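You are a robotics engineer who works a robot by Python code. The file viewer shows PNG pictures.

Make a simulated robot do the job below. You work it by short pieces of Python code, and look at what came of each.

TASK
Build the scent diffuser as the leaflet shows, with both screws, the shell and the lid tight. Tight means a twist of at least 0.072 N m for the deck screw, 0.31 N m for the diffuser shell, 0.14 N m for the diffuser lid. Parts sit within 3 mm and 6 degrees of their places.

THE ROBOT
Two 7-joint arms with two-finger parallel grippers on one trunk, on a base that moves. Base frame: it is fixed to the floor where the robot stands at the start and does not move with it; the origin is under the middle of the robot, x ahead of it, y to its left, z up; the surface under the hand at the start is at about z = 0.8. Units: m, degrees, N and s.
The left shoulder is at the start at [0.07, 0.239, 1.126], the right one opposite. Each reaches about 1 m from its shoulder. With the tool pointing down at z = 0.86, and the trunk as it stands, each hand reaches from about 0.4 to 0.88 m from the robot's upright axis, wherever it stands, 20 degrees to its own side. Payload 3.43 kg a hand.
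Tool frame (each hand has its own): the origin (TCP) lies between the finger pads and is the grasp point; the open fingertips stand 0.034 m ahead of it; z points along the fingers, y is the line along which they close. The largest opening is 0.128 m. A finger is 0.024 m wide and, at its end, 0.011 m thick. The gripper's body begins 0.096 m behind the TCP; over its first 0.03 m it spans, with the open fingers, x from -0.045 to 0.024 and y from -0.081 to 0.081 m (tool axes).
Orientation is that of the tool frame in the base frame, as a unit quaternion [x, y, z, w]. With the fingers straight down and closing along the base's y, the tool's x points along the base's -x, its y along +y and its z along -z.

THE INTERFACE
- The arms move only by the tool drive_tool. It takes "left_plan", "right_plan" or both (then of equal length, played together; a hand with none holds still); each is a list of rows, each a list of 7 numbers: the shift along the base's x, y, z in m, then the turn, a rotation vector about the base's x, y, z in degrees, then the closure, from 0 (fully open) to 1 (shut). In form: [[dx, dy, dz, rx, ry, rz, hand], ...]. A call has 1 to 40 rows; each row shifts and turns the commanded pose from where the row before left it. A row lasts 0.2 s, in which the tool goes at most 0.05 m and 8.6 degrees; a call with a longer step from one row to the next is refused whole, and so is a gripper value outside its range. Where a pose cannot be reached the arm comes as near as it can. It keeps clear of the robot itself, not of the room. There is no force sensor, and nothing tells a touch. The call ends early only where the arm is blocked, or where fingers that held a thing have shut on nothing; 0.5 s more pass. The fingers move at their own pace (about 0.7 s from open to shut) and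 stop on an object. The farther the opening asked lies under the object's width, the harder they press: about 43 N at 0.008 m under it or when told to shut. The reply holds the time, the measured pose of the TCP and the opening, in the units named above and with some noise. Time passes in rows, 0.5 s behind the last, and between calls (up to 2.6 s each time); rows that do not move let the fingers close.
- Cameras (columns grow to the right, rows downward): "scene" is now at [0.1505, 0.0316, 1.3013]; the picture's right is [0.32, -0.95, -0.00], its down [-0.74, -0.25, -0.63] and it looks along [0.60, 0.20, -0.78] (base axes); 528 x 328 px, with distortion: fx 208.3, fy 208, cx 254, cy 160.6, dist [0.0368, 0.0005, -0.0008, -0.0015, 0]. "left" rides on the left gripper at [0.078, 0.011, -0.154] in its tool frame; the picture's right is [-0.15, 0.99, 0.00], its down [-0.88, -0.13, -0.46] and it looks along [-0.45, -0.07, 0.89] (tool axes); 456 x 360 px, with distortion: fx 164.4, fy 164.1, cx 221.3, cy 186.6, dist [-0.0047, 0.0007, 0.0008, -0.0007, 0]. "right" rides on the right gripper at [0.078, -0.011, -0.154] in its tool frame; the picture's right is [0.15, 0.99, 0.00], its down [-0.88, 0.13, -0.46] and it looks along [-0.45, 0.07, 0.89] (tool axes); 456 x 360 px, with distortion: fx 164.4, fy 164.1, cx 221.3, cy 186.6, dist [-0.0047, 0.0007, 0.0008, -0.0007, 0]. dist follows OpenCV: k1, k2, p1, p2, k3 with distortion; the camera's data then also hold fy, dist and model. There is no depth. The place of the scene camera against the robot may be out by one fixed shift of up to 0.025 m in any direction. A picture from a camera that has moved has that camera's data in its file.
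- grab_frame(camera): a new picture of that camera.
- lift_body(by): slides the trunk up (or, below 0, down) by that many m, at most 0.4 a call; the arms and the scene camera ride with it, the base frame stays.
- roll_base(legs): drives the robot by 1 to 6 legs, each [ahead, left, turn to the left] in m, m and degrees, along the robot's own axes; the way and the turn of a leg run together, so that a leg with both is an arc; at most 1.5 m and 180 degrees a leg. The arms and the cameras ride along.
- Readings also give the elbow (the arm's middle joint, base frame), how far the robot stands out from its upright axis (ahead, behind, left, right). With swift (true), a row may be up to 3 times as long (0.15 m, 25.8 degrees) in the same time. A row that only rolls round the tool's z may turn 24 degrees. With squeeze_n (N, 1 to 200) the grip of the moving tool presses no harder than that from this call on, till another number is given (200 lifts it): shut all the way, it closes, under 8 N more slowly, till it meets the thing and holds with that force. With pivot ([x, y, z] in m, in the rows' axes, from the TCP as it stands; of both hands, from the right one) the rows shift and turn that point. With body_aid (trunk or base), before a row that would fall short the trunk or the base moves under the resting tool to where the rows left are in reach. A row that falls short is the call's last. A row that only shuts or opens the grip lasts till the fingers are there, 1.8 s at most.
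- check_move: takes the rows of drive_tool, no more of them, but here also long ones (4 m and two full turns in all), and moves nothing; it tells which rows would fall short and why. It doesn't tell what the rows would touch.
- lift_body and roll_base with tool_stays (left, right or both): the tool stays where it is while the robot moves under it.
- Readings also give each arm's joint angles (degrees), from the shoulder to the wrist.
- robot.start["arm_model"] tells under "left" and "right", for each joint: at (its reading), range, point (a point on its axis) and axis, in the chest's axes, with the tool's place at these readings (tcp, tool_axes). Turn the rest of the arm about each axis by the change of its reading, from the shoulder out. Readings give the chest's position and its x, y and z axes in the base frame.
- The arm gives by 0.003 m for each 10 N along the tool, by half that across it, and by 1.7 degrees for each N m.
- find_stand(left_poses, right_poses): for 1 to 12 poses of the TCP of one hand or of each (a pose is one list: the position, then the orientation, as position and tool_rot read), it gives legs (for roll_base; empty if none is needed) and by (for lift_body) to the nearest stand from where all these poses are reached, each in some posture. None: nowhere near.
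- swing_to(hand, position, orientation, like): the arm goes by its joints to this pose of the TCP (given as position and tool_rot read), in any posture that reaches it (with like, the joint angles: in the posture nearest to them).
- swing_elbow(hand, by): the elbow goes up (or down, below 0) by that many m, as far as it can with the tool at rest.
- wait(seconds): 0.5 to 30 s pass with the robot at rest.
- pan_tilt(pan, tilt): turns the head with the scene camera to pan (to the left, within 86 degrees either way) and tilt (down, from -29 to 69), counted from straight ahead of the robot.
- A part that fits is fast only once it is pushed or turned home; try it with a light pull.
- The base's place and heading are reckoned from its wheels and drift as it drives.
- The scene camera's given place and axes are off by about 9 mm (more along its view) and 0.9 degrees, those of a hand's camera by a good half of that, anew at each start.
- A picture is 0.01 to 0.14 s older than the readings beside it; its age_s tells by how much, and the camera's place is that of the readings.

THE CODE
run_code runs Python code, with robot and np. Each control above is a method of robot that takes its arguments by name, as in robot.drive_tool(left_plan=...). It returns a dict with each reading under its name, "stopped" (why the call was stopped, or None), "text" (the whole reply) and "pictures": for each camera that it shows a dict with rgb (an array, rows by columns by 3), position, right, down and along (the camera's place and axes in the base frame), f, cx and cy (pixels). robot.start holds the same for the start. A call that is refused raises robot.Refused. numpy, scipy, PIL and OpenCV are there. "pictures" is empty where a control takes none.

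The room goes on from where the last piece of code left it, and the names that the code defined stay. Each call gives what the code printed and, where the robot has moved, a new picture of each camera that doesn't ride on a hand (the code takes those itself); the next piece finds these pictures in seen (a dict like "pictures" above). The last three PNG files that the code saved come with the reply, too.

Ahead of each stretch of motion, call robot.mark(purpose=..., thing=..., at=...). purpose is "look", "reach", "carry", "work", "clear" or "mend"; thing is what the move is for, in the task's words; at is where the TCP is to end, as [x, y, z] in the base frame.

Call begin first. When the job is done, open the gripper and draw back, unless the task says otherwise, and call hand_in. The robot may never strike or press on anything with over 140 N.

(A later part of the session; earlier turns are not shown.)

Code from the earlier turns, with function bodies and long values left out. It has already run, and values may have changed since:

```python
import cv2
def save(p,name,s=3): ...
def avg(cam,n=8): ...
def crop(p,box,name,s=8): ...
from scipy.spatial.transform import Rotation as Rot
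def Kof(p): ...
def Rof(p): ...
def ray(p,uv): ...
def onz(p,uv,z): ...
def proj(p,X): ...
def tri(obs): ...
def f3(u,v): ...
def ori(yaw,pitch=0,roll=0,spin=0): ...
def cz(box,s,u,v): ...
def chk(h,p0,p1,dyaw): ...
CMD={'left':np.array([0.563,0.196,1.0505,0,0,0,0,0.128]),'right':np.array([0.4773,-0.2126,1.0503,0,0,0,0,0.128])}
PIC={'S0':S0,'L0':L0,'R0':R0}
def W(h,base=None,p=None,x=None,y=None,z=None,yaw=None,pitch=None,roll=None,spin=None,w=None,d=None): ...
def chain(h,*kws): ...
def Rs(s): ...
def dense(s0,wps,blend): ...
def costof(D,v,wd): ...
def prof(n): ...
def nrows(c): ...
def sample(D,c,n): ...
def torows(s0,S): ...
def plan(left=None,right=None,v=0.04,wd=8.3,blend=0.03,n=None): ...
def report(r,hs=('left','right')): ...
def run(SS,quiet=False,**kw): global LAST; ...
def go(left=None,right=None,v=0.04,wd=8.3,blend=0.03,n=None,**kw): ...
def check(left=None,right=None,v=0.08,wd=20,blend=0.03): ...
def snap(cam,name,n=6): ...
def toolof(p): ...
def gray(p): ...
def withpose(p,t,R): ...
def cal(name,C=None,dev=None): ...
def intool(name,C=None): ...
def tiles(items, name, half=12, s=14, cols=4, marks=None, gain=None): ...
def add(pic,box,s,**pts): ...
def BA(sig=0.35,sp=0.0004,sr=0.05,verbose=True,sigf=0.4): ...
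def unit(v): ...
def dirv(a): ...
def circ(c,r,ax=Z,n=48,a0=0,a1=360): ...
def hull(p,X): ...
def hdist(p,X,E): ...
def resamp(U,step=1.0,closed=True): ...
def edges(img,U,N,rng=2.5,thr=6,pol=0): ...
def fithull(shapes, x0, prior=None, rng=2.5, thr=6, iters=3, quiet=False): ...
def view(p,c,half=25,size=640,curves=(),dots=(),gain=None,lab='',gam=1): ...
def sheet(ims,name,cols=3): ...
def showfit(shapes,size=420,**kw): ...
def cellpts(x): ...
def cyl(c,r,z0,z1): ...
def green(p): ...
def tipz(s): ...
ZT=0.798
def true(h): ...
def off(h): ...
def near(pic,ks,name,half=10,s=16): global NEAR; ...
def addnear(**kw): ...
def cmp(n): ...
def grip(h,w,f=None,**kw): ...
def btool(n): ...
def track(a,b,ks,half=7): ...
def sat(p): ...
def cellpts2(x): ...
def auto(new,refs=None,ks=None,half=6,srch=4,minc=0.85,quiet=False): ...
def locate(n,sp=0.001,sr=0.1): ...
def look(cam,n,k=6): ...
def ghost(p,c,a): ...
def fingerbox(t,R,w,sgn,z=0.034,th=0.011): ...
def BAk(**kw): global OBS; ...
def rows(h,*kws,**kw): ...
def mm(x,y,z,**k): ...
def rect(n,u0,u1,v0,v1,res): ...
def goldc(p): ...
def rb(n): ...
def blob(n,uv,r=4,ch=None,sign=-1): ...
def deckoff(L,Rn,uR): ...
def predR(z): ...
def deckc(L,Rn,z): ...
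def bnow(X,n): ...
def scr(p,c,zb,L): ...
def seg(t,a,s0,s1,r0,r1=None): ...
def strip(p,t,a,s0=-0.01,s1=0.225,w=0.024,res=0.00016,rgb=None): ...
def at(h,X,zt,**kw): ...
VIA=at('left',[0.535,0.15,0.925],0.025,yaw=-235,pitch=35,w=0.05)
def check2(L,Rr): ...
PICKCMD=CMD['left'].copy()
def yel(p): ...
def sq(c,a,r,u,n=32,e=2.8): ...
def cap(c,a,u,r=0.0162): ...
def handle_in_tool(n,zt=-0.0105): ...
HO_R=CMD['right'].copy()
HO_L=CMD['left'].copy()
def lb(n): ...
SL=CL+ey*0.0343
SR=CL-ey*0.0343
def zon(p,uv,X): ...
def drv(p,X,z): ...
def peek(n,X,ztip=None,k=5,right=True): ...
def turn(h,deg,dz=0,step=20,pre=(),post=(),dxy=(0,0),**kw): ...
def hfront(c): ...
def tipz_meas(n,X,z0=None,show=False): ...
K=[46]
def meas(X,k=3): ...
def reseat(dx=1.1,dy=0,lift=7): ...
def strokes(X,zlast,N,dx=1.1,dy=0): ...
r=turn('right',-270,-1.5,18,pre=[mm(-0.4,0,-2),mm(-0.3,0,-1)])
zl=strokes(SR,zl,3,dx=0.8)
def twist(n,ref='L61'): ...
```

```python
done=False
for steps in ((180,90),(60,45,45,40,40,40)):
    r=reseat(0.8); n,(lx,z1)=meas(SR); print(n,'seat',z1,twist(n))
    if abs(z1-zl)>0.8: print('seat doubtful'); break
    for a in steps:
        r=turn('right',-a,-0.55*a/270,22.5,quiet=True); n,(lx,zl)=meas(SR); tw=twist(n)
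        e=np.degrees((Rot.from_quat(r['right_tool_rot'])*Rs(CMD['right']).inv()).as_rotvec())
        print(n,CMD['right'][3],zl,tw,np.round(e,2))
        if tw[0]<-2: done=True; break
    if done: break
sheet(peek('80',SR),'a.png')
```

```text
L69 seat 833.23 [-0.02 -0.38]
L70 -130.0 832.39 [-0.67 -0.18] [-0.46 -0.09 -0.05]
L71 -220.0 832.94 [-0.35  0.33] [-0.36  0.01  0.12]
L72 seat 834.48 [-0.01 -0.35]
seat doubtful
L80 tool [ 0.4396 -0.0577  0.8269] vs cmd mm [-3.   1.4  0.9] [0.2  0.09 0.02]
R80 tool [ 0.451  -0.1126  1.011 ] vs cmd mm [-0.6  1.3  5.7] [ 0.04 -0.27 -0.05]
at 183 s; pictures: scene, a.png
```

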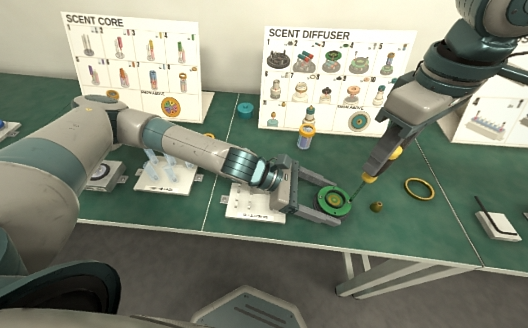

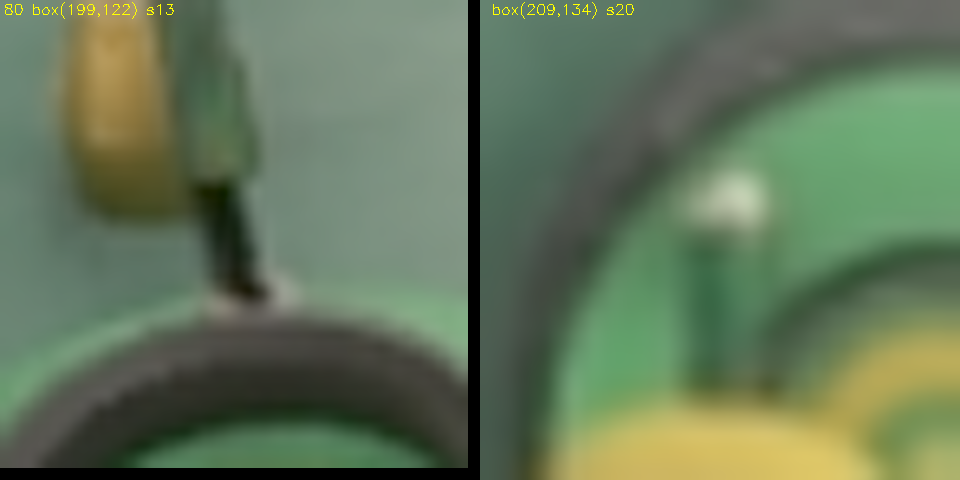

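```python
r=rows('right',mm(0,0,4.5),mm(-0.7,-0.5,0.5),mm(0,0,-2),mm(0,0,-2),mm(0.4,0.2,-1))
sheet(peek('81',SR),'a.png'); print(tipz_meas('L81',SR))
```

```text
right t 184.5 pos [0.4491, -0.113, 1.0111] err mm [-2.2  1.2  5.8] deg [ 0.1  -0.21 -0.05] w 0.031 j [99.2, 33.2, -78.7, 126.1, -74.4, 98.4, -135.1]
L81 tool [ 0.4396 -0.0577  0.8268] vs cmd mm [-3.   1.4  0.9] [0.19 0.09 0.02]
R81 tool [ 0.45   -0.1136  1.0112] vs cmd mm [-1.3  0.6  5.9] [ 0.12 -0.34 -0.13]
(np.float64(-2.1), np.float64(834.59))
at 185 s; pictures: scene, a.png
```

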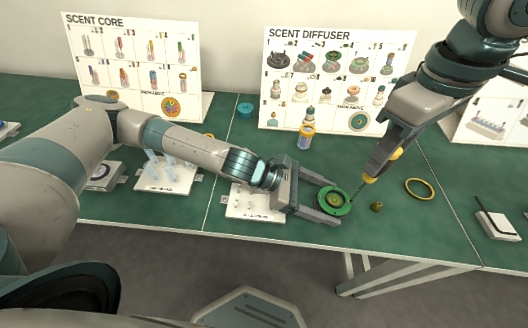

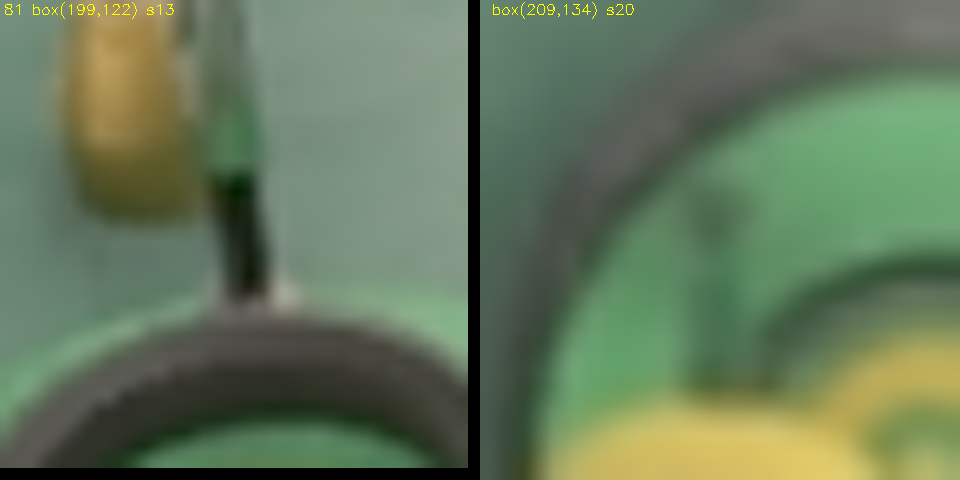

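```python
ims=[]
for a in (30,30,30,30):
    r=turn('right',-a,0,15,quiet=True); n,(lx,zl)=meas(SR); tw=twist(n)
    e=np.degrees((Rot.from_quat(r['right_tool_rot'])*Rs(CMD['right']).inv()).as_rotvec())
    print(n,CMD['right'][3],lx,zl,tw,np.round(e,2),r['right_position'])
    ims.append(view(lb(n),(217,141),13,320,gam=0.7,lab=n))
    if tw[0]<-2: break
sheet(ims,'a.png',4)
```

```text
L73 20.0 -2.5 834.24 [-0.06 -0.3 ] [ 0.13 -0.09  0.04] [0.4492, -0.1133, 1.012]
L74 -10.0 -1.3 833.52 [-0.25 -0.19] [ 0.19 -0.48  0.02] [0.4488, -0.1133, 1.0115]
L75 -40.0 -0.9 833.48 [-0.32 -0.24] [-0.13 -0.69  0.12] [0.4489, -0.113, 1.0117]
L76 -70.0 -1.0 833.81 [-0.38 -0.24] [-0.26 -0.38  0.11] [0.4488, -0.1136, 1.012]
at 189 s; pictures: scene, a.png
```

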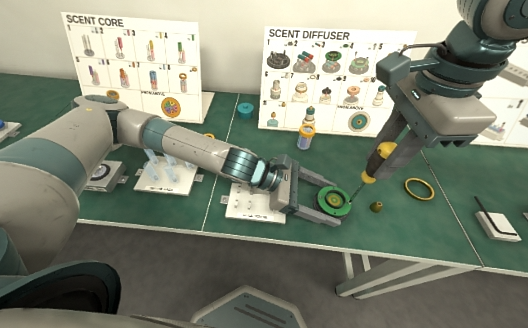

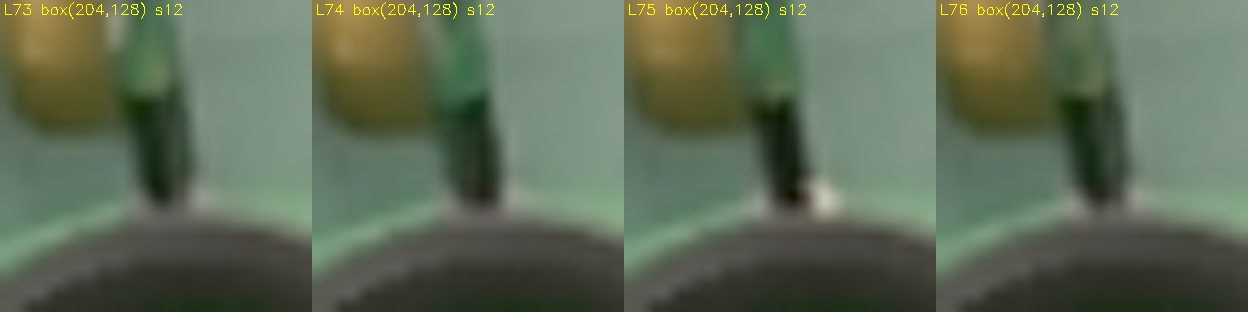

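```python
ims=[]
for i,a in enumerate((20,20,20,30,30,30)):
    r=turn('right',-a,0,15,pre=[mm(0.7,0,-3)] if i==0 else [],quiet=True); n,(lx,zl)=meas(SR); tw=twist(n)
    e=np.degrees((Rot.from_quat(r['right_tool_rot'])*Rs(CMD['right']).inv()).as_rotvec())
    print(n,CMD['right'][3],lx,zl,tw,np.round(e,2),r['right_position'])
    ims.append(view(lb(n),(217,141),13,320,gam=0.7,lab=n))
    if tw[0]<-2: break
sheet(ims,'a.png',4)
```

```text
L77 -90.0 0.5 832.88 [-0.33 -0.32] [-0.57 -0.41 -0.  ] [0.4495, -0.1122, 1.011]
L78 -110.0 0.8 833.12 [-0.33 -0.33] [-0.25 -0.04 -0.04] [0.4493, -0.1135, 1.0124]
L79 -130.0 0.4 832.18 [-0.31 -0.22] [-0.37 -0.3   0.31] [0.4482, -0.1138, 1.0094]
L80 -160.0 -0.2 832.35 [-0.28 -0.31] [-0.23 -0.04  0.04] [0.4484, -0.1143, 1.0093]
L81 -190.0 0.8 832.37 [-0.25 -0.26] [-0.23  0.02  0.02] [0.4482, -0.1141, 1.0093]
L82 -220.0 0.6 832.42 [-0.27 -0.29] [ 0.08  0.22 -0.13] [0.4487, -0.1142, 1.0092]
at 195 s; pictures: scene, a.png
```

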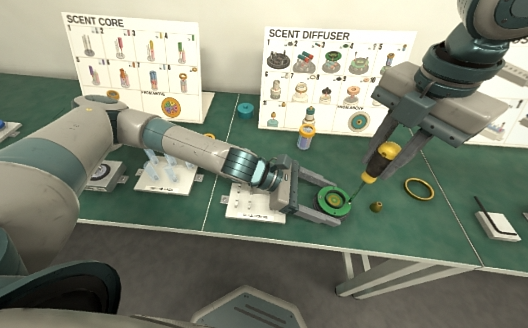

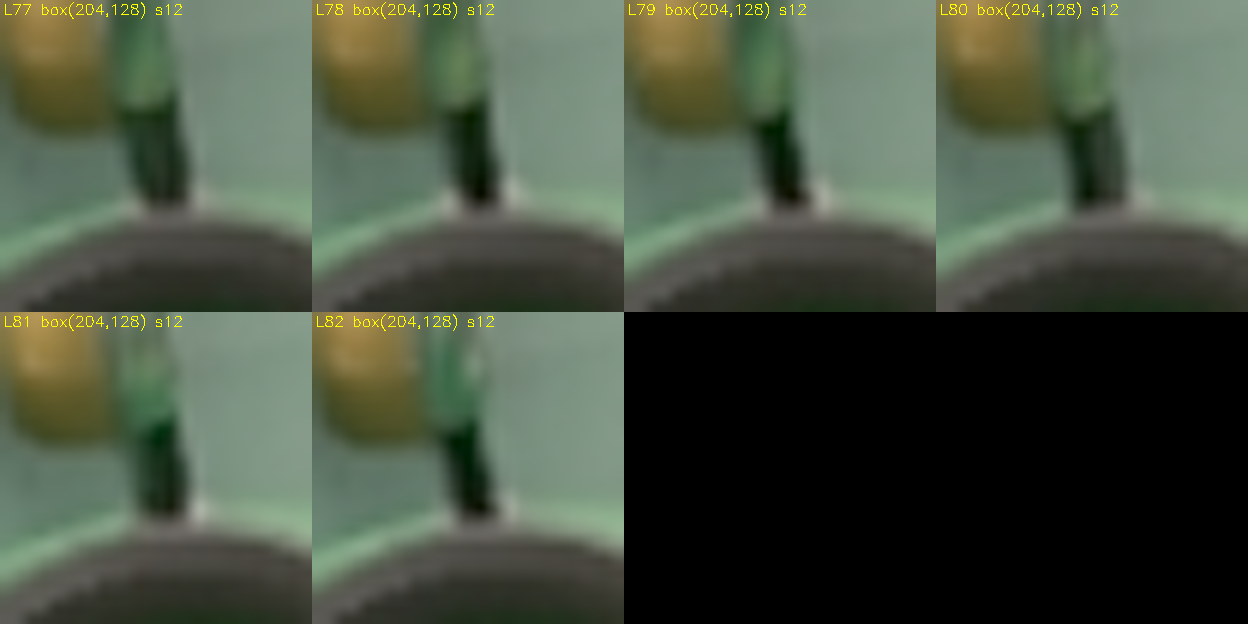

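```python
K[0]=90; ims=[]
r=turn('right',270,0,22.5,pre=[mm(0,0,5),mm(-0.4,0,4)],post=[mm(0.4,0,-0.5),mm(0,0,-2.5),mm(0,0,-3),mm(0,0,-2.5)],quiet=True)
n,(lx,z1)=meas(SR); print(n,'seat',lx,z1,twist(n),r['right_position']); ims.append(view(lb(n),(217,141),13,320,gam=0.7,lab=n))
if abs(z1-zl)<0.9:
  for i,a in enumerate((45,)*6):
    r=turn('right',-a,-0.1,22.5,quiet=True); n,(lx,zl)=meas(SR); tw=twist(n)
    e=np.degrees((Rot.from_quat(r['right_tool_rot'])*Rs(CMD['right']).inv()).as_rotvec())
    print(n,CMD['right'][3],lx,zl,tw,np.round(e,2),r['right_position'])
    ims.append(view(lb(n),(217,141),13,320,gam=0.7,lab=n))
    if tw[0]<-2: break
sheet(ims,'a.png',4)
```

```text
L91 seat -1.0 832.31 [-0.01 -0.28] [0.4486, -0.1137, 1.0092]
L92 5.0 -1.8 832.07 [-0.17 -0.22] [ 0.36 -0.44 -0.19] [0.4483, -0.114, 1.0091]
L93 -40.0 -0.1 831.9 [-0.96 -0.18] [ 0.28 -0.23  0.23] [0.4496, -0.1144, 1.0092]
L94 -85.0 0.8 831.75 [-2.08 -0.14] [-0.07 -0.25  0.68] [0.4494, -0.114, 1.0092]
at 202 s; pictures: scene, a.png
```

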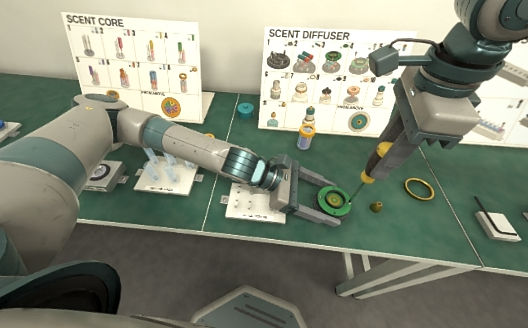

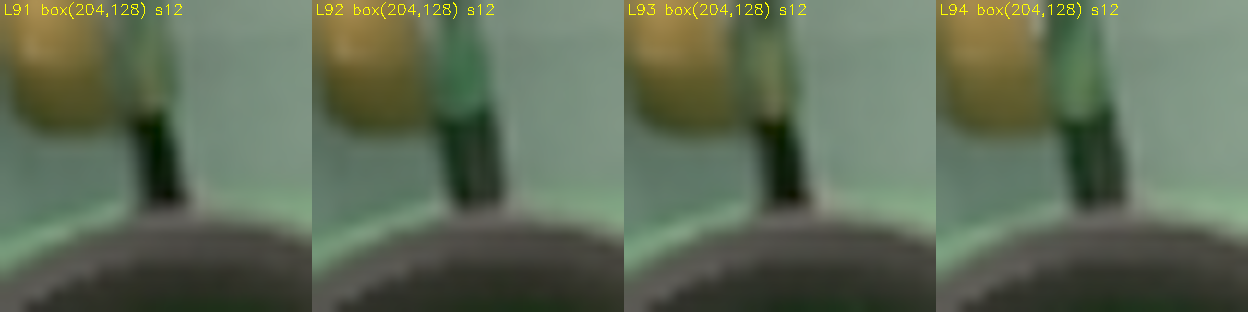

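```python
robot.mark(purpose='carry',thing='screwdriver',at=HO_R[:3].tolist())
Ra=chain('right',mm(0,0,3,yaw=-83.8),mm(0,0,6),mm(0,0,10),mm(0,0,12))
r=run({'right':np.array(Ra)},quiet=True); snap('left','L95')
Lw=[W('left',d=[0,0,0.001],w=0.11),W('left',d=[0.001,0.003,0.02],w=0.11),W('left',HO_L,d=[-0.004,-0.008,-0.025],pitch=86,w=0.07),W('left',HO_L,w=0.05)]
Rw=[W('right',HO_R,d=[-0.01,-0.03,0.012]),HO_R]
SS=plan(left=Lw,right=Rw,blend=0.015)
SS={'left':np.vstack([W('left',w=0.11),SS['left']]),'right':np.vstack([CMD['right'],SS['right']])}
rel=np.array([np.r_[Rs(a).inv().apply(np.array([b[0],b[1],max(a[2],b[2]-0.179)])-a[:3]),b[2]-0.179,a[7]] for a,b in zip(SS['left'],SS['right'])]); print(rel)
if 'every row' in check(left=Lw,right=Rw) and (np.abs(rel[:,1])+0.017<rel[:,4]/2).all():
    r=run(SS)
    snap('left','L96'); q=look('right','R96')
    sheet([view(cal(n),(221,150),70,560,lab=n) for n in ('L36','L96','R96')],'a.png')
```

```text
L95 tool [ 0.4388 -0.0573  0.828 ] vs cmd mm [-3.8  1.8  2.1] [0.27 0.22 0.06]
[[ 0.0495  0.0003  0.0386  0.8545  0.11  ]
 [ 0.0437 -0.0041  0.0305  0.8537  0.0752]
 [ 0.0141 -0.0079  0.0323  0.852   0.1072]
 [ 0.0105 -0.0048  0.033   0.8499  0.096 ]
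 [ 0.0069 -0.0017  0.0334  0.8478  0.0847]
 [ 0.0035  0.0011  0.0339  0.8435  0.0734]
 [ 0.0009  0.      0.03    0.8371  0.0585]
 [ 0.     -0.0014  0.0265  0.8342  0.05  ]]
every row is in reach
left t 205.8 pos [0.4794, 0.0472, 0.9625] err mm [-1.9  2.7  1.5] deg [-0.   -0.   -0.05] w 0.0583 j [65.6, 58.1, -89.9, 129.4, 31.3, 9.2, -145.1]
right t 205.8 pos [0.4863, 0.0197, 1.0188] err mm [-1.9  0.8  5.6] deg [-0.1  -0.   -0.19] w 0.031 j [106.5, 15.6, -88.8, 109.3, -73.3, 88.8, -15.0]
L96 tool [0.4786 0.0464 0.9626] vs cmd mm [-2.7  1.9  1.6] [ 0.11  0.15 -0.14]
R96 tool [0.487  0.0217 1.0177] vs cmd mm [-1.2  2.8  4.5] [-0.17 -0.1  -0.17]
R96 n 5 med err 0.27 [('c2', np.float64(0.9))]
R96 BA-cmd [-2.   2.4  4.6] cam-cmd [-1.2  2.8  4.5] read-cmd [-1.9  0.8  5.6]
   tcp [0.4862 0.0213 1.0177] rot err [-0.18  0.01 -0.2 ]
at 206 s; pictures: scene, a.png
```

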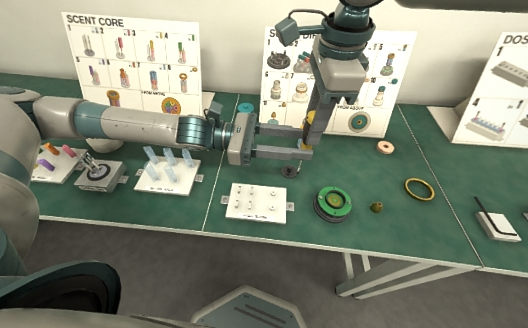

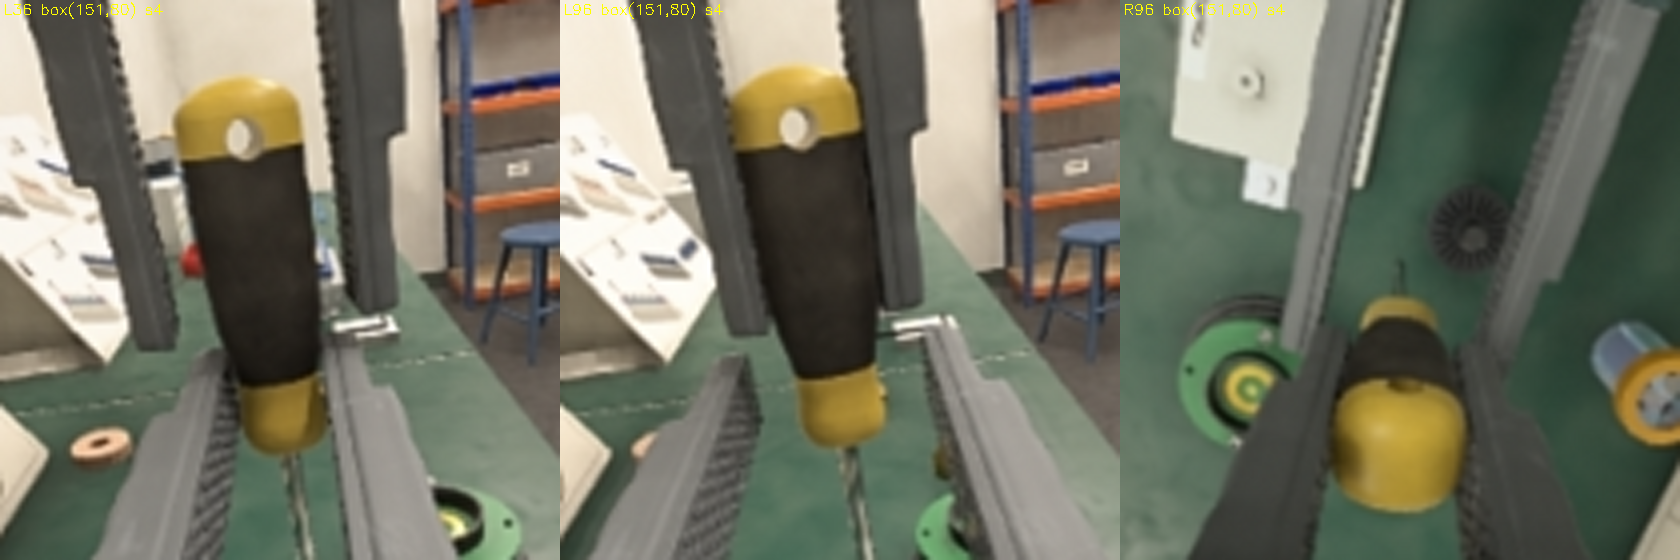

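```python
r=rows('left',mm(0,-0.5,1.5,w=0.04),dict(w=0),squeeze_n=200); assert 0.022<r['left_width']<0.033
r=grip('right',0.062)
END=W('left',PICKCMD,d=[0,0,0.001],w=0)
Lw=[W('left',d=[-0.006,0.03,0.002]),W('left',VIA,d=[0.0015,0,0.006],w=0),W('left',END,z=0.885),W('left',END,d=[0,0,0.006])]
SS=plan(left=Lw,v=0.03,blend=0.02)
tips=np.array([s[:3]+Rs(s).apply([-0.124,0,0.025]) for s in SS['left']]); print(tips[:,2].round(3))
if 'every row' in check(left=Lw):
    robot.mark(purpose='carry',thing='screwdriver',at=END[:3].tolist())
    SS['left']=np.vstack([SS['left'],W('left',END,d=[0,0,0.002]),END])
    r=run(SS); snap('left','L97'); q=look('right','R97')
    sheet([view(cal(n),(221,150),90,540,lab=n) for n in ('L34','L97')],'a.png'); save(q,'b.png')
```

```text
left t 206.7 pos [0.4799, 0.0467, 0.9626] err mm [-1.4  2.7  0.1] deg [-0.01  0.11 -0.17] w 0.0264 j [65.4, 58.0, -89.7, 129.3, 31.3, 9.1, -145.0]
right t 208.2 pos [0.4865, 0.0201, 1.0185] err mm [-1.7  1.2  5.3] deg [-0.12  0.15 -0.03] w 0.062 j [106.5, 15.5, -88.8, 109.1, -73.2, 88.9, -15.2]
[0.839 0.838 0.835 0.835 0.836 0.84  0.845 0.852 0.856 0.857 0.855 0.854 0.853 0.852 0.851 0.85  0.839 0.819 0.81 ]
every row is in reach
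left t 213.6 pos [0.5575, 0.2489, 0.8378] err mm [-1.5  2.3 -0.6] deg [ 0.01  0.17 -0.26] w 0.0263 j [108.5, 43.9, -123.7, 115.8, 88.8, -64.7, -105.0]
L97 tool [0.5569 0.2472 0.8399] vs cmd mm [-2.2  0.6  1.4] [-0.09  0.15 -0.23]
R97 tool [0.4882 0.021  1.0187] vs cmd mm [-0.   2.1  5.5] [-0.26  0.11  0.04]
R97 n 8 med err 0.37 [('c4', np.float64(0.8)), ('lfL', np.float64(1.1))]
R97 BA-cmd [-1.2  2.1  5.6] cam-cmd [-0.   2.1  5.5] read-cmd [-0.6  1.8  4.7]
   tcp [0.487  0.021  1.0188] rot err [-0.24  0.24 -0.11]
at 214 s; pictures: scene, a.png, b.png
```

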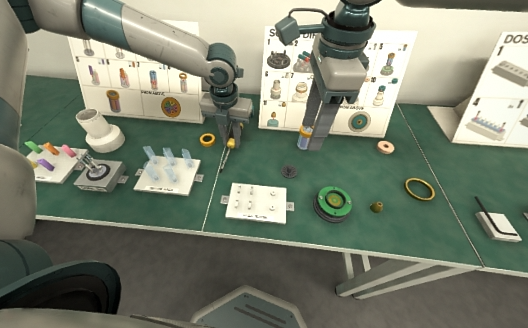

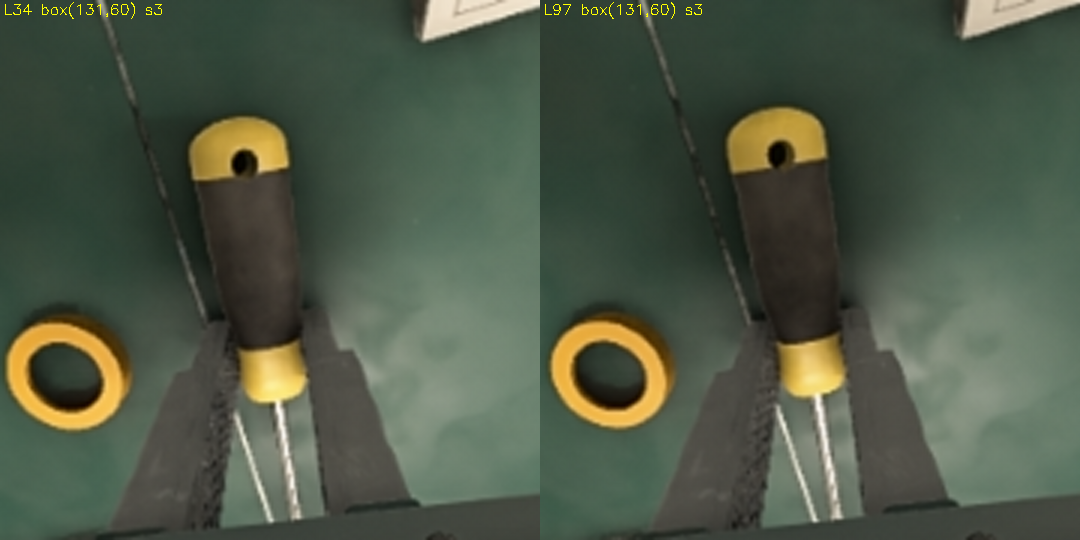

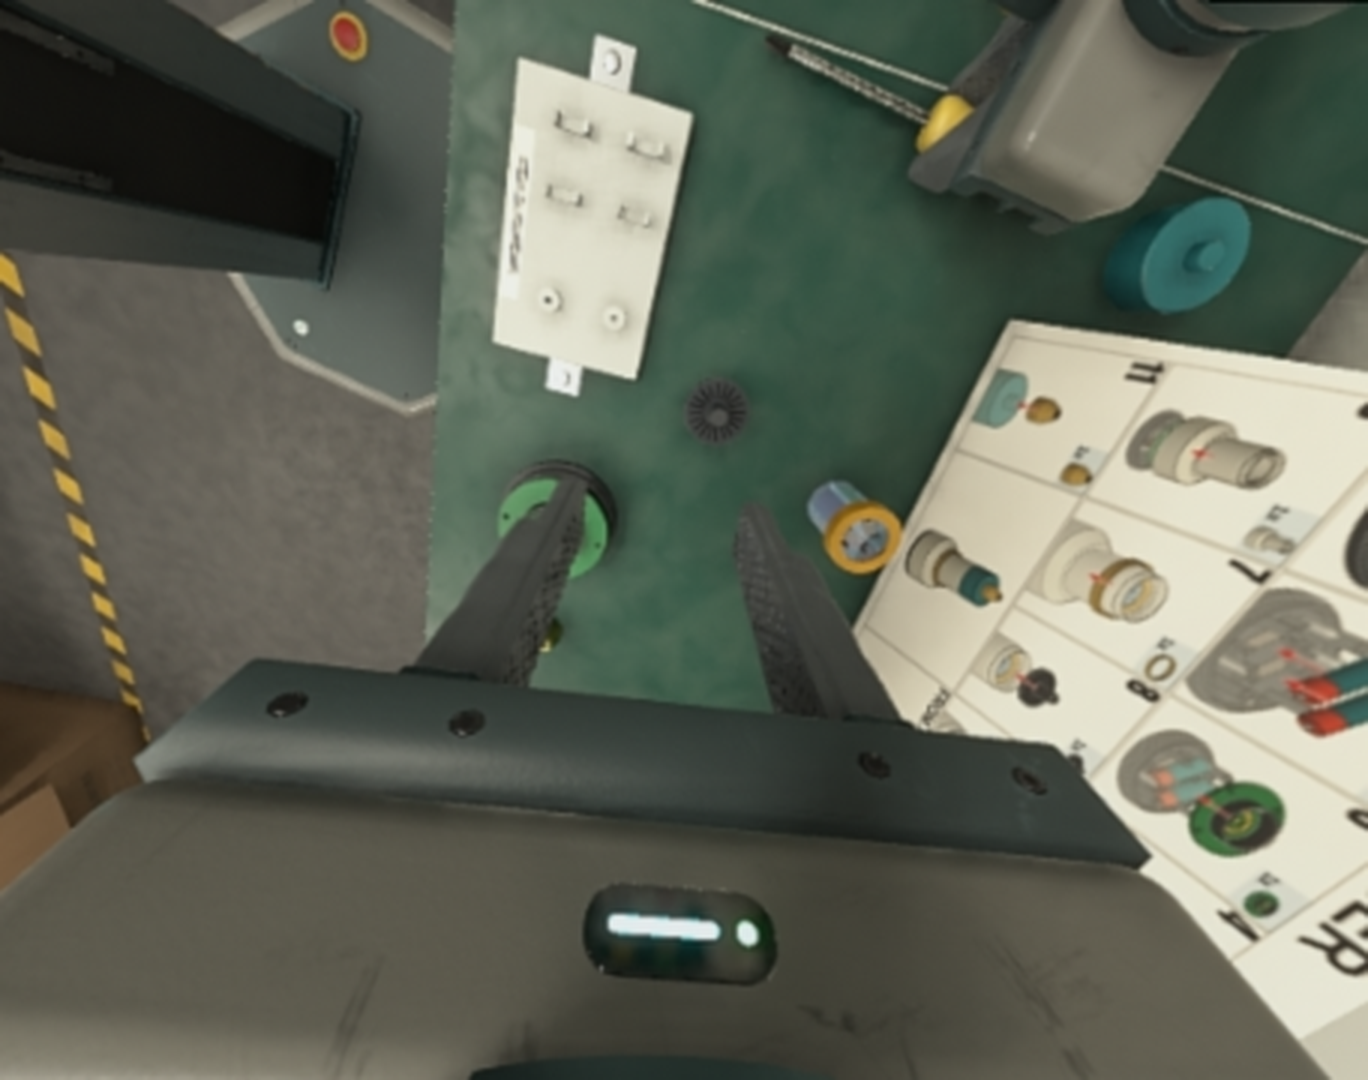

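```python
def org(p):
    a=p['rgb'].astype(float); return (a[...,0]-a[...,2])/(a.sum(2)+30)*400
c0=tri([(cal('R97'),f3(863,538)),(cal('R2'),f3(976,322))])[0]; print(c0)
sh=[dict(p=cal(n),f=lambda x:cyl(x,x[2],x[3],x[4]),img=org(PIC[n]),pol=-1,rng=3) for n in ('R97','R2','R31','S2')]
CAR=fithull(sh,[*c0[:2],0.022,c0[2]-0.014,c0[2]],[.01]*5); ims=showfit(sh,400)
sh=[dict(p=cal(n),f=lambda x:cyl(x,x[2],ZT,CAR[3]),keep=(lambda n:lambda U,N:np.linalg.norm(U-proj(cal(n),[*CAR[:2],ZT]),axis=1)<np.linalg.norm(U-proj(cal(n),[*CAR[:2],CAR[3]]),axis=1))(n)) for n in ('R97','R2','L4','L37')]
fithull(sh,[*CAR[:2],0.018],[.01]*3); ims+=showfit(sh,400)
sheet(ims,'a.png',4)
s0=onz(cal('S2'),f3(320,422),ZT); print(s0)
sheet([view(cal(n),proj(cal(n),s0+[0,0,0.05])[0],32,512,lab=n) for n in ('S2','R2','R31')]+[view(cal('L15'),(305,20),60,512)],'b.png',2)
```

```text
[0.6328 0.0292 0.8721]
fit [0.6354 0.03   0.0232 0.8587 0.8702] mad px [0.38, 0.18, 0.18, 0.33] [53, 78, 90, 47]
fit [0.6376 0.029  0.0195] mad px [0.52, 0.97, 0.2, 0.48] [36, 37, 135, 88]
[0.4425 0.6414 0.798 ]
at 214 s; pictures: a.png, b.png
```

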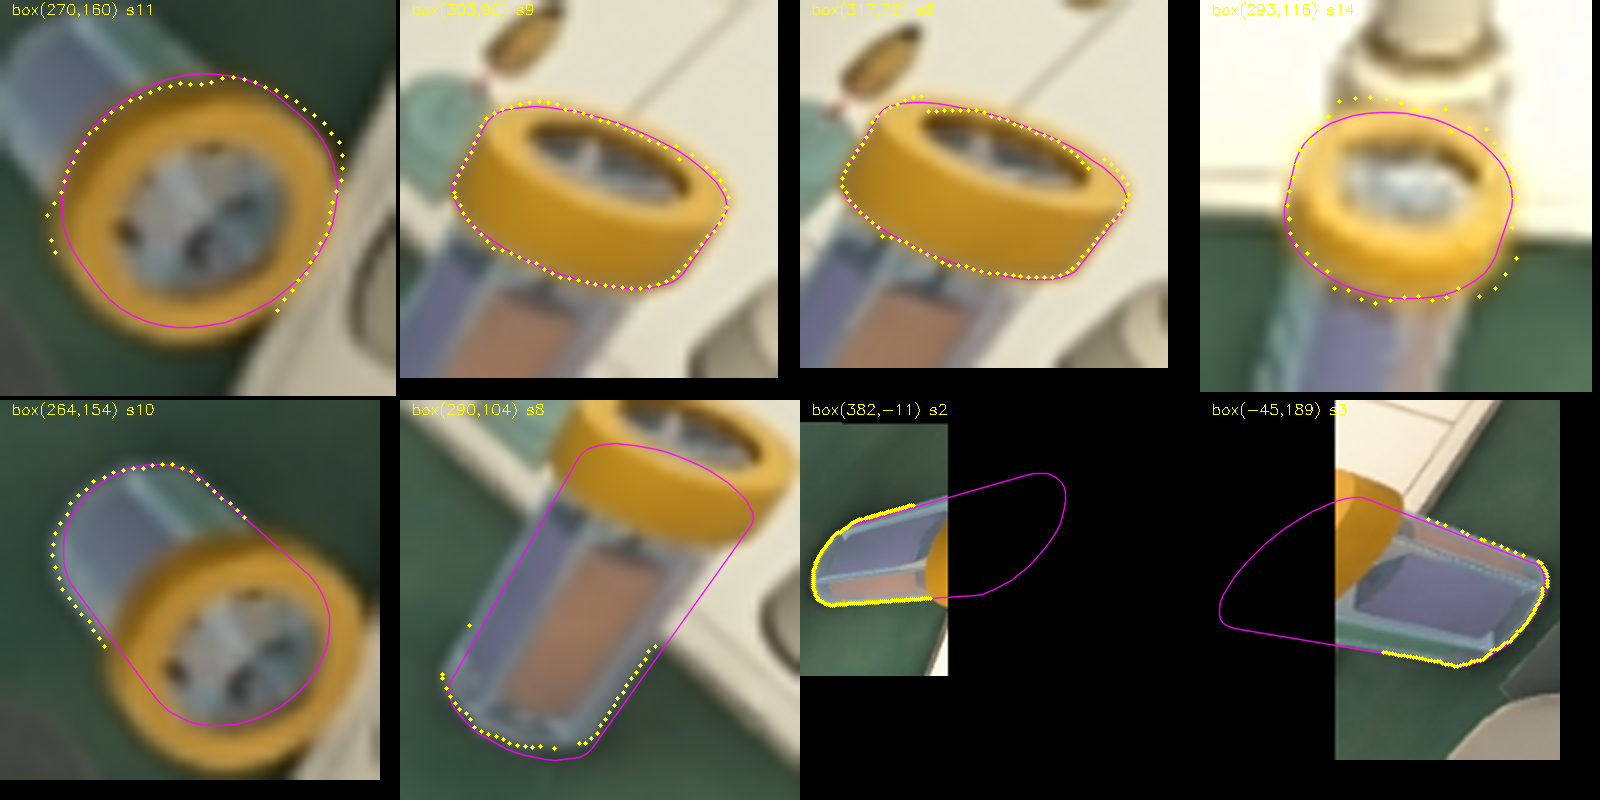

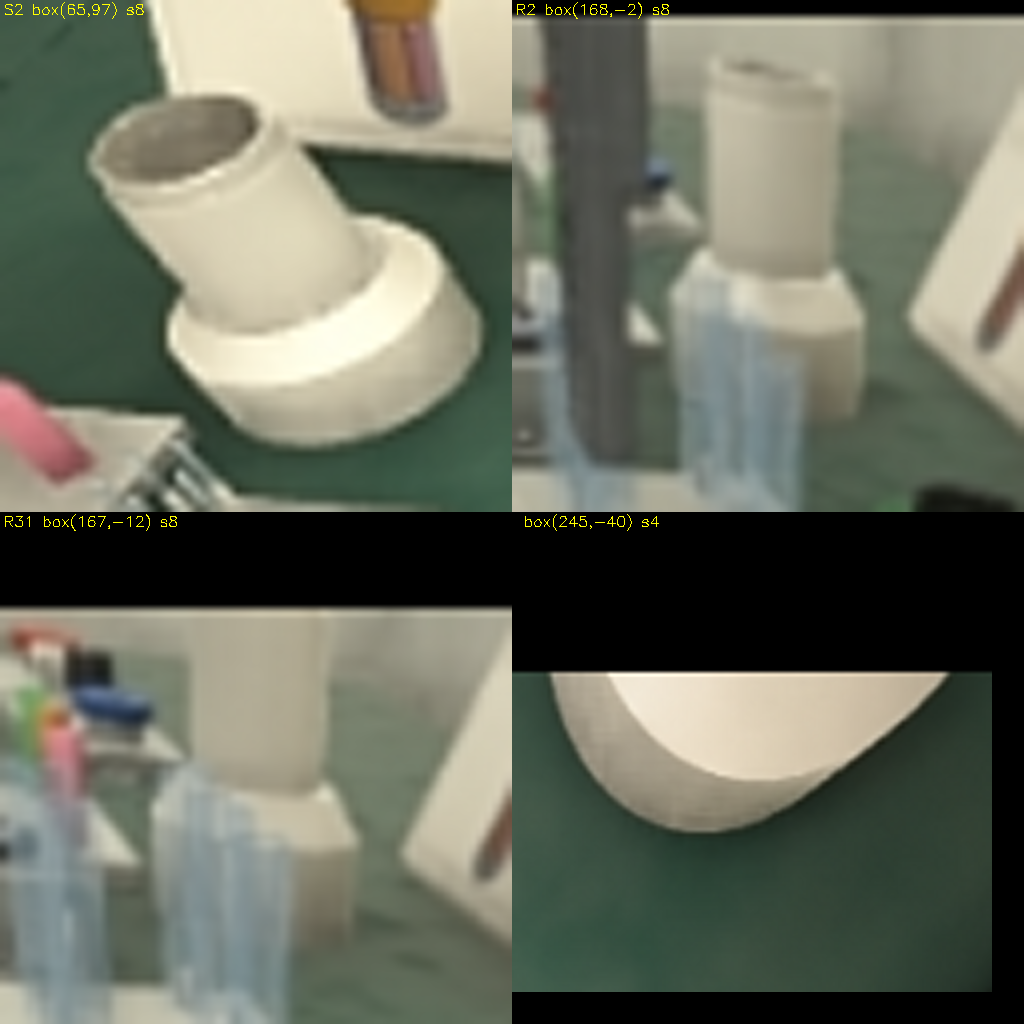

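```python
def opengo(h,w,*wps,dz=0.001,**kw):
    # open first (one row), then the path
    c0=CMD[h].copy(); CMD[h]=W(h,w=w); first=CMD[h].copy()
    pk={k:kw.pop(k) for k in ('v','wd','blend') if k in kw}
    try: S=plan(**{h:list(wps)},**pk)[h]
    finally: CMD[h]=c0
    return run({h:np.vstack([first,S])},**kw)
robot.mark(purpose='reach',thing='diffuser shell',at=[0.44,0.64,0.93])
r=opengo('left',0.046,dict(z=0.985),dict(p=[0.442,0.635,0.985],yaw=-20,w=0.08),v=0.04,blend=0.05)
p=look('left','L98',8)
robot.mark(purpose='reach',thing='scent cartridge',at=[0.635,0.029,0.893])
r=go(right=[dict(p=[0.636,0.027,0.96],w=0.07),dict(z=0.918)],v=0.035)
q=look('right','R98',8)
save(p,'a.png',2); save(q,'b.png',2)
```

```text
left t 219.3 pos [0.4416, 0.6365, 0.9851] err mm [-0.4  1.5  0.1] deg [-0.28  0.06  0.07] w 0.0782 j [132.2, 85.9, -120.0, 98.1, 94.0, -105.8, -8.2]
L98 tool [0.4407 0.6372 0.9858] vs cmd mm [-1.3  2.2  0.8] [-0.24 -0.    0.03]
no landmarks
right t 221.4 pos [0.6348, 0.027, 0.9229] err mm [-1.2  0.   4.9] deg [-0.03  0.09 -0.03] w 0.0696 j [96.8, 10.9, -94.8, 83.1, -82.6, 86.1, -37.2]
R98 tool [0.6337 0.0264 0.9224] vs cmd mm [-2.3 -0.6  4.4] [-0.14  0.02 -0.12]
R98 n 1 med err 0.13 []
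R98 BA-cmd [-4.  -0.8  4.1] cam-cmd [-2.3 -0.6  4.4] read-cmd [-1.2  0.   4.9]
   tcp [0.632  0.0262 0.9221] rot err [-0.15  0.07 -0.1 ]
at 221 s; pictures: scene, a.png, b.png
```

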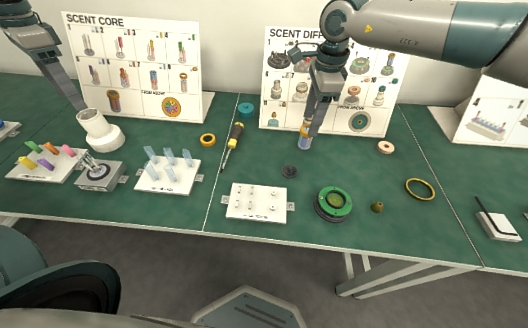

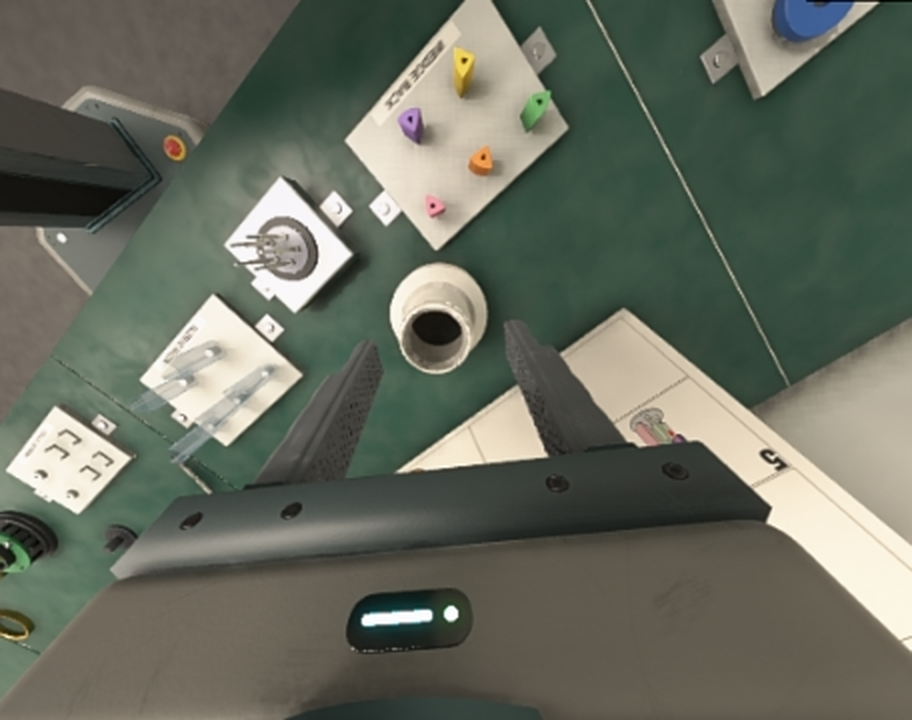

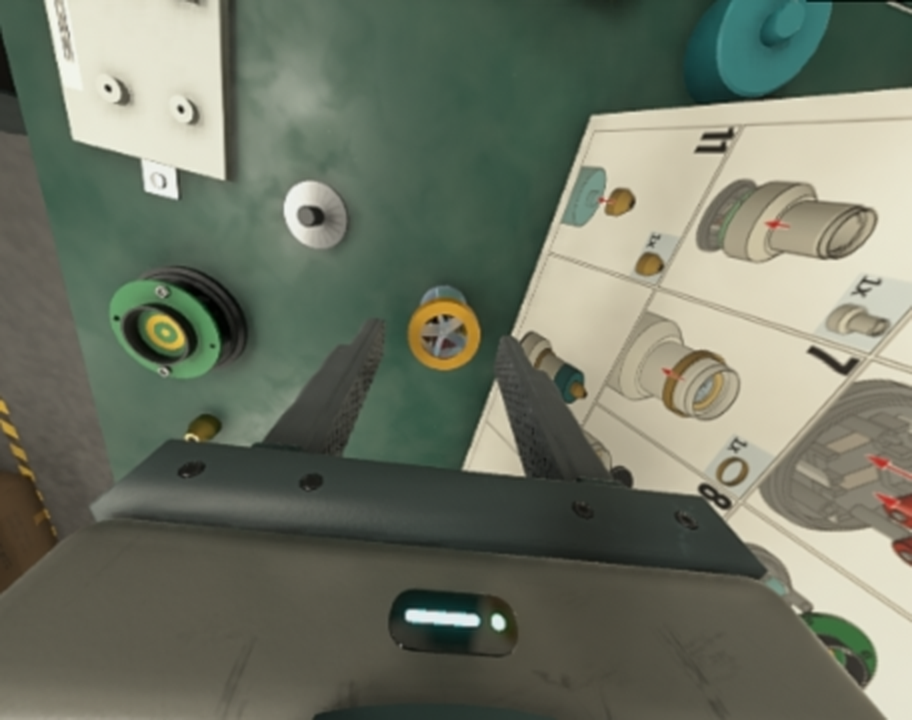

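```python
near('R98',['c1','c4','tR1','tR2','grT','lfL','lidT','noz'],'a.png')
p=cal('L98')
def lum(p): return p['rgb'][...,0].astype(float)
def shellpts(x): return cyl(x,x[2],ZT,ZT+x[3])
def neckpts(x): return cyl(x,x[4],ZT+0.055,ZT+x[5])
sh=[dict(p=p,f=shellpts,img=lum(p),pol=-1,thr=20,rng=4,keep=lambda U,N:N[:,1]<0.4),dict(p=p,f=neckpts,img=lum(p),pol=-1,thr=20,rng=4,keep=lambda U,N:N[:,1]>0.3)]
for n in ('S2','L15','L16'): sh.append(dict(p=cal(n),f=shellpts,img=lum(PIC[n]),pol=-1,thr=20,rng=4,keep=lambda U,N:N[:,1]>-0.2))
sh.append(dict(p=cal('S2'),f=neckpts,img=lum(PIC['S2']),pol=-1,thr=20,rng=3,keep=lambda U,N:(N[:,0]<-0.3)&(U[:,0]<86)))
sh.append(dict(p=cal('R2'),f=neckpts,img=lum(PIC['R2']),pol=-1,thr=5,rng=2,keep=lambda U,N:(U[:,1]<25)))
SH=fithull(sh,[0.443,0.640,0.046,0.04,0.028,0.118],[.02,.02,.005,.01,.005,.02]); sheet(showfit(sh,480),'b.png')
```

```text
Traceback (most recent call last):
  File "code97", line 2, in <module>
    near('R98',['c1','c4','tR1','tR2','grT','lfL','lidT','noz'],'a.png')
    ~~~~^^^^^^^^^^^^^^^^^^^^^^^^^^^^^^^^^^^^^^^^^^^^^^^^^^^^^^^^^^^^^^^^
  File "code16", line 6, in near
    p=cal(pic); ims=[view(p,proj(p,PT[k])[0],half,2*half*s,dots=[proj(p,PT[k])],lab=k) for k in ks]; sheet(ims,name,4)
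                                   ~~^^^
KeyError: 'lidT'
at 221 s; pictures: none, as the robot has not moved
```

```python
near('R98',['c1','c4','tR1','tR2','grT','lfL','noz'],'a.png')
p=cal('L98')
def lum(p): return p['rgb'][...,0].astype(float)
def shellpts(x): return cyl(x,x[2],ZT,ZT+x[3])
def neckpts(x): return cyl(x,x[4],ZT+0.055,ZT+x[5])
sh=[dict(p=p,f=shellpts,img=lum(p),pol=-1,thr=20,rng=4,keep=lambda U,N:N[:,1]<0.4),dict(p=p,f=neckpts,img=lum(p),pol=-1,thr=20,rng=4,keep=lambda U,N:N[:,1]>0.3)]
for n in ('S2','L15','L16'): sh.append(dict(p=cal(n),f=shellpts,img=lum(PIC[n]),pol=-1,thr=20,rng=4,keep=lambda U,N:N[:,1]>-0.2))
sh.append(dict(p=cal('S2'),f=neckpts,img=lum(PIC['S2']),pol=-1,thr=20,rng=3,keep=lambda U,N:(N[:,0]<-0.3)&(U[:,0]<86)))
sh.append(dict(p=cal('R2'),f=neckpts,img=lum(PIC['R2']),pol=-1,thr=5,rng=2,keep=lambda U,N:(U[:,1]<25)))
SH=fithull(sh,[0.443,0.640,0.046,0.04,0.028,0.118],[.02,.02,.005,.01,.005,.02]); sheet(showfit(sh,480),'b.png')
```

```text
fit [0.4431 0.6366 0.0468 0.0223 0.0285 0.1135] mad px [0.79, 0.64, 0.56, 0.26, 0.54, 0.23, 0.51] [16, 10, 34, 46, 81, 17, 40]
at 221 s; pictures: a.png, b.png
```

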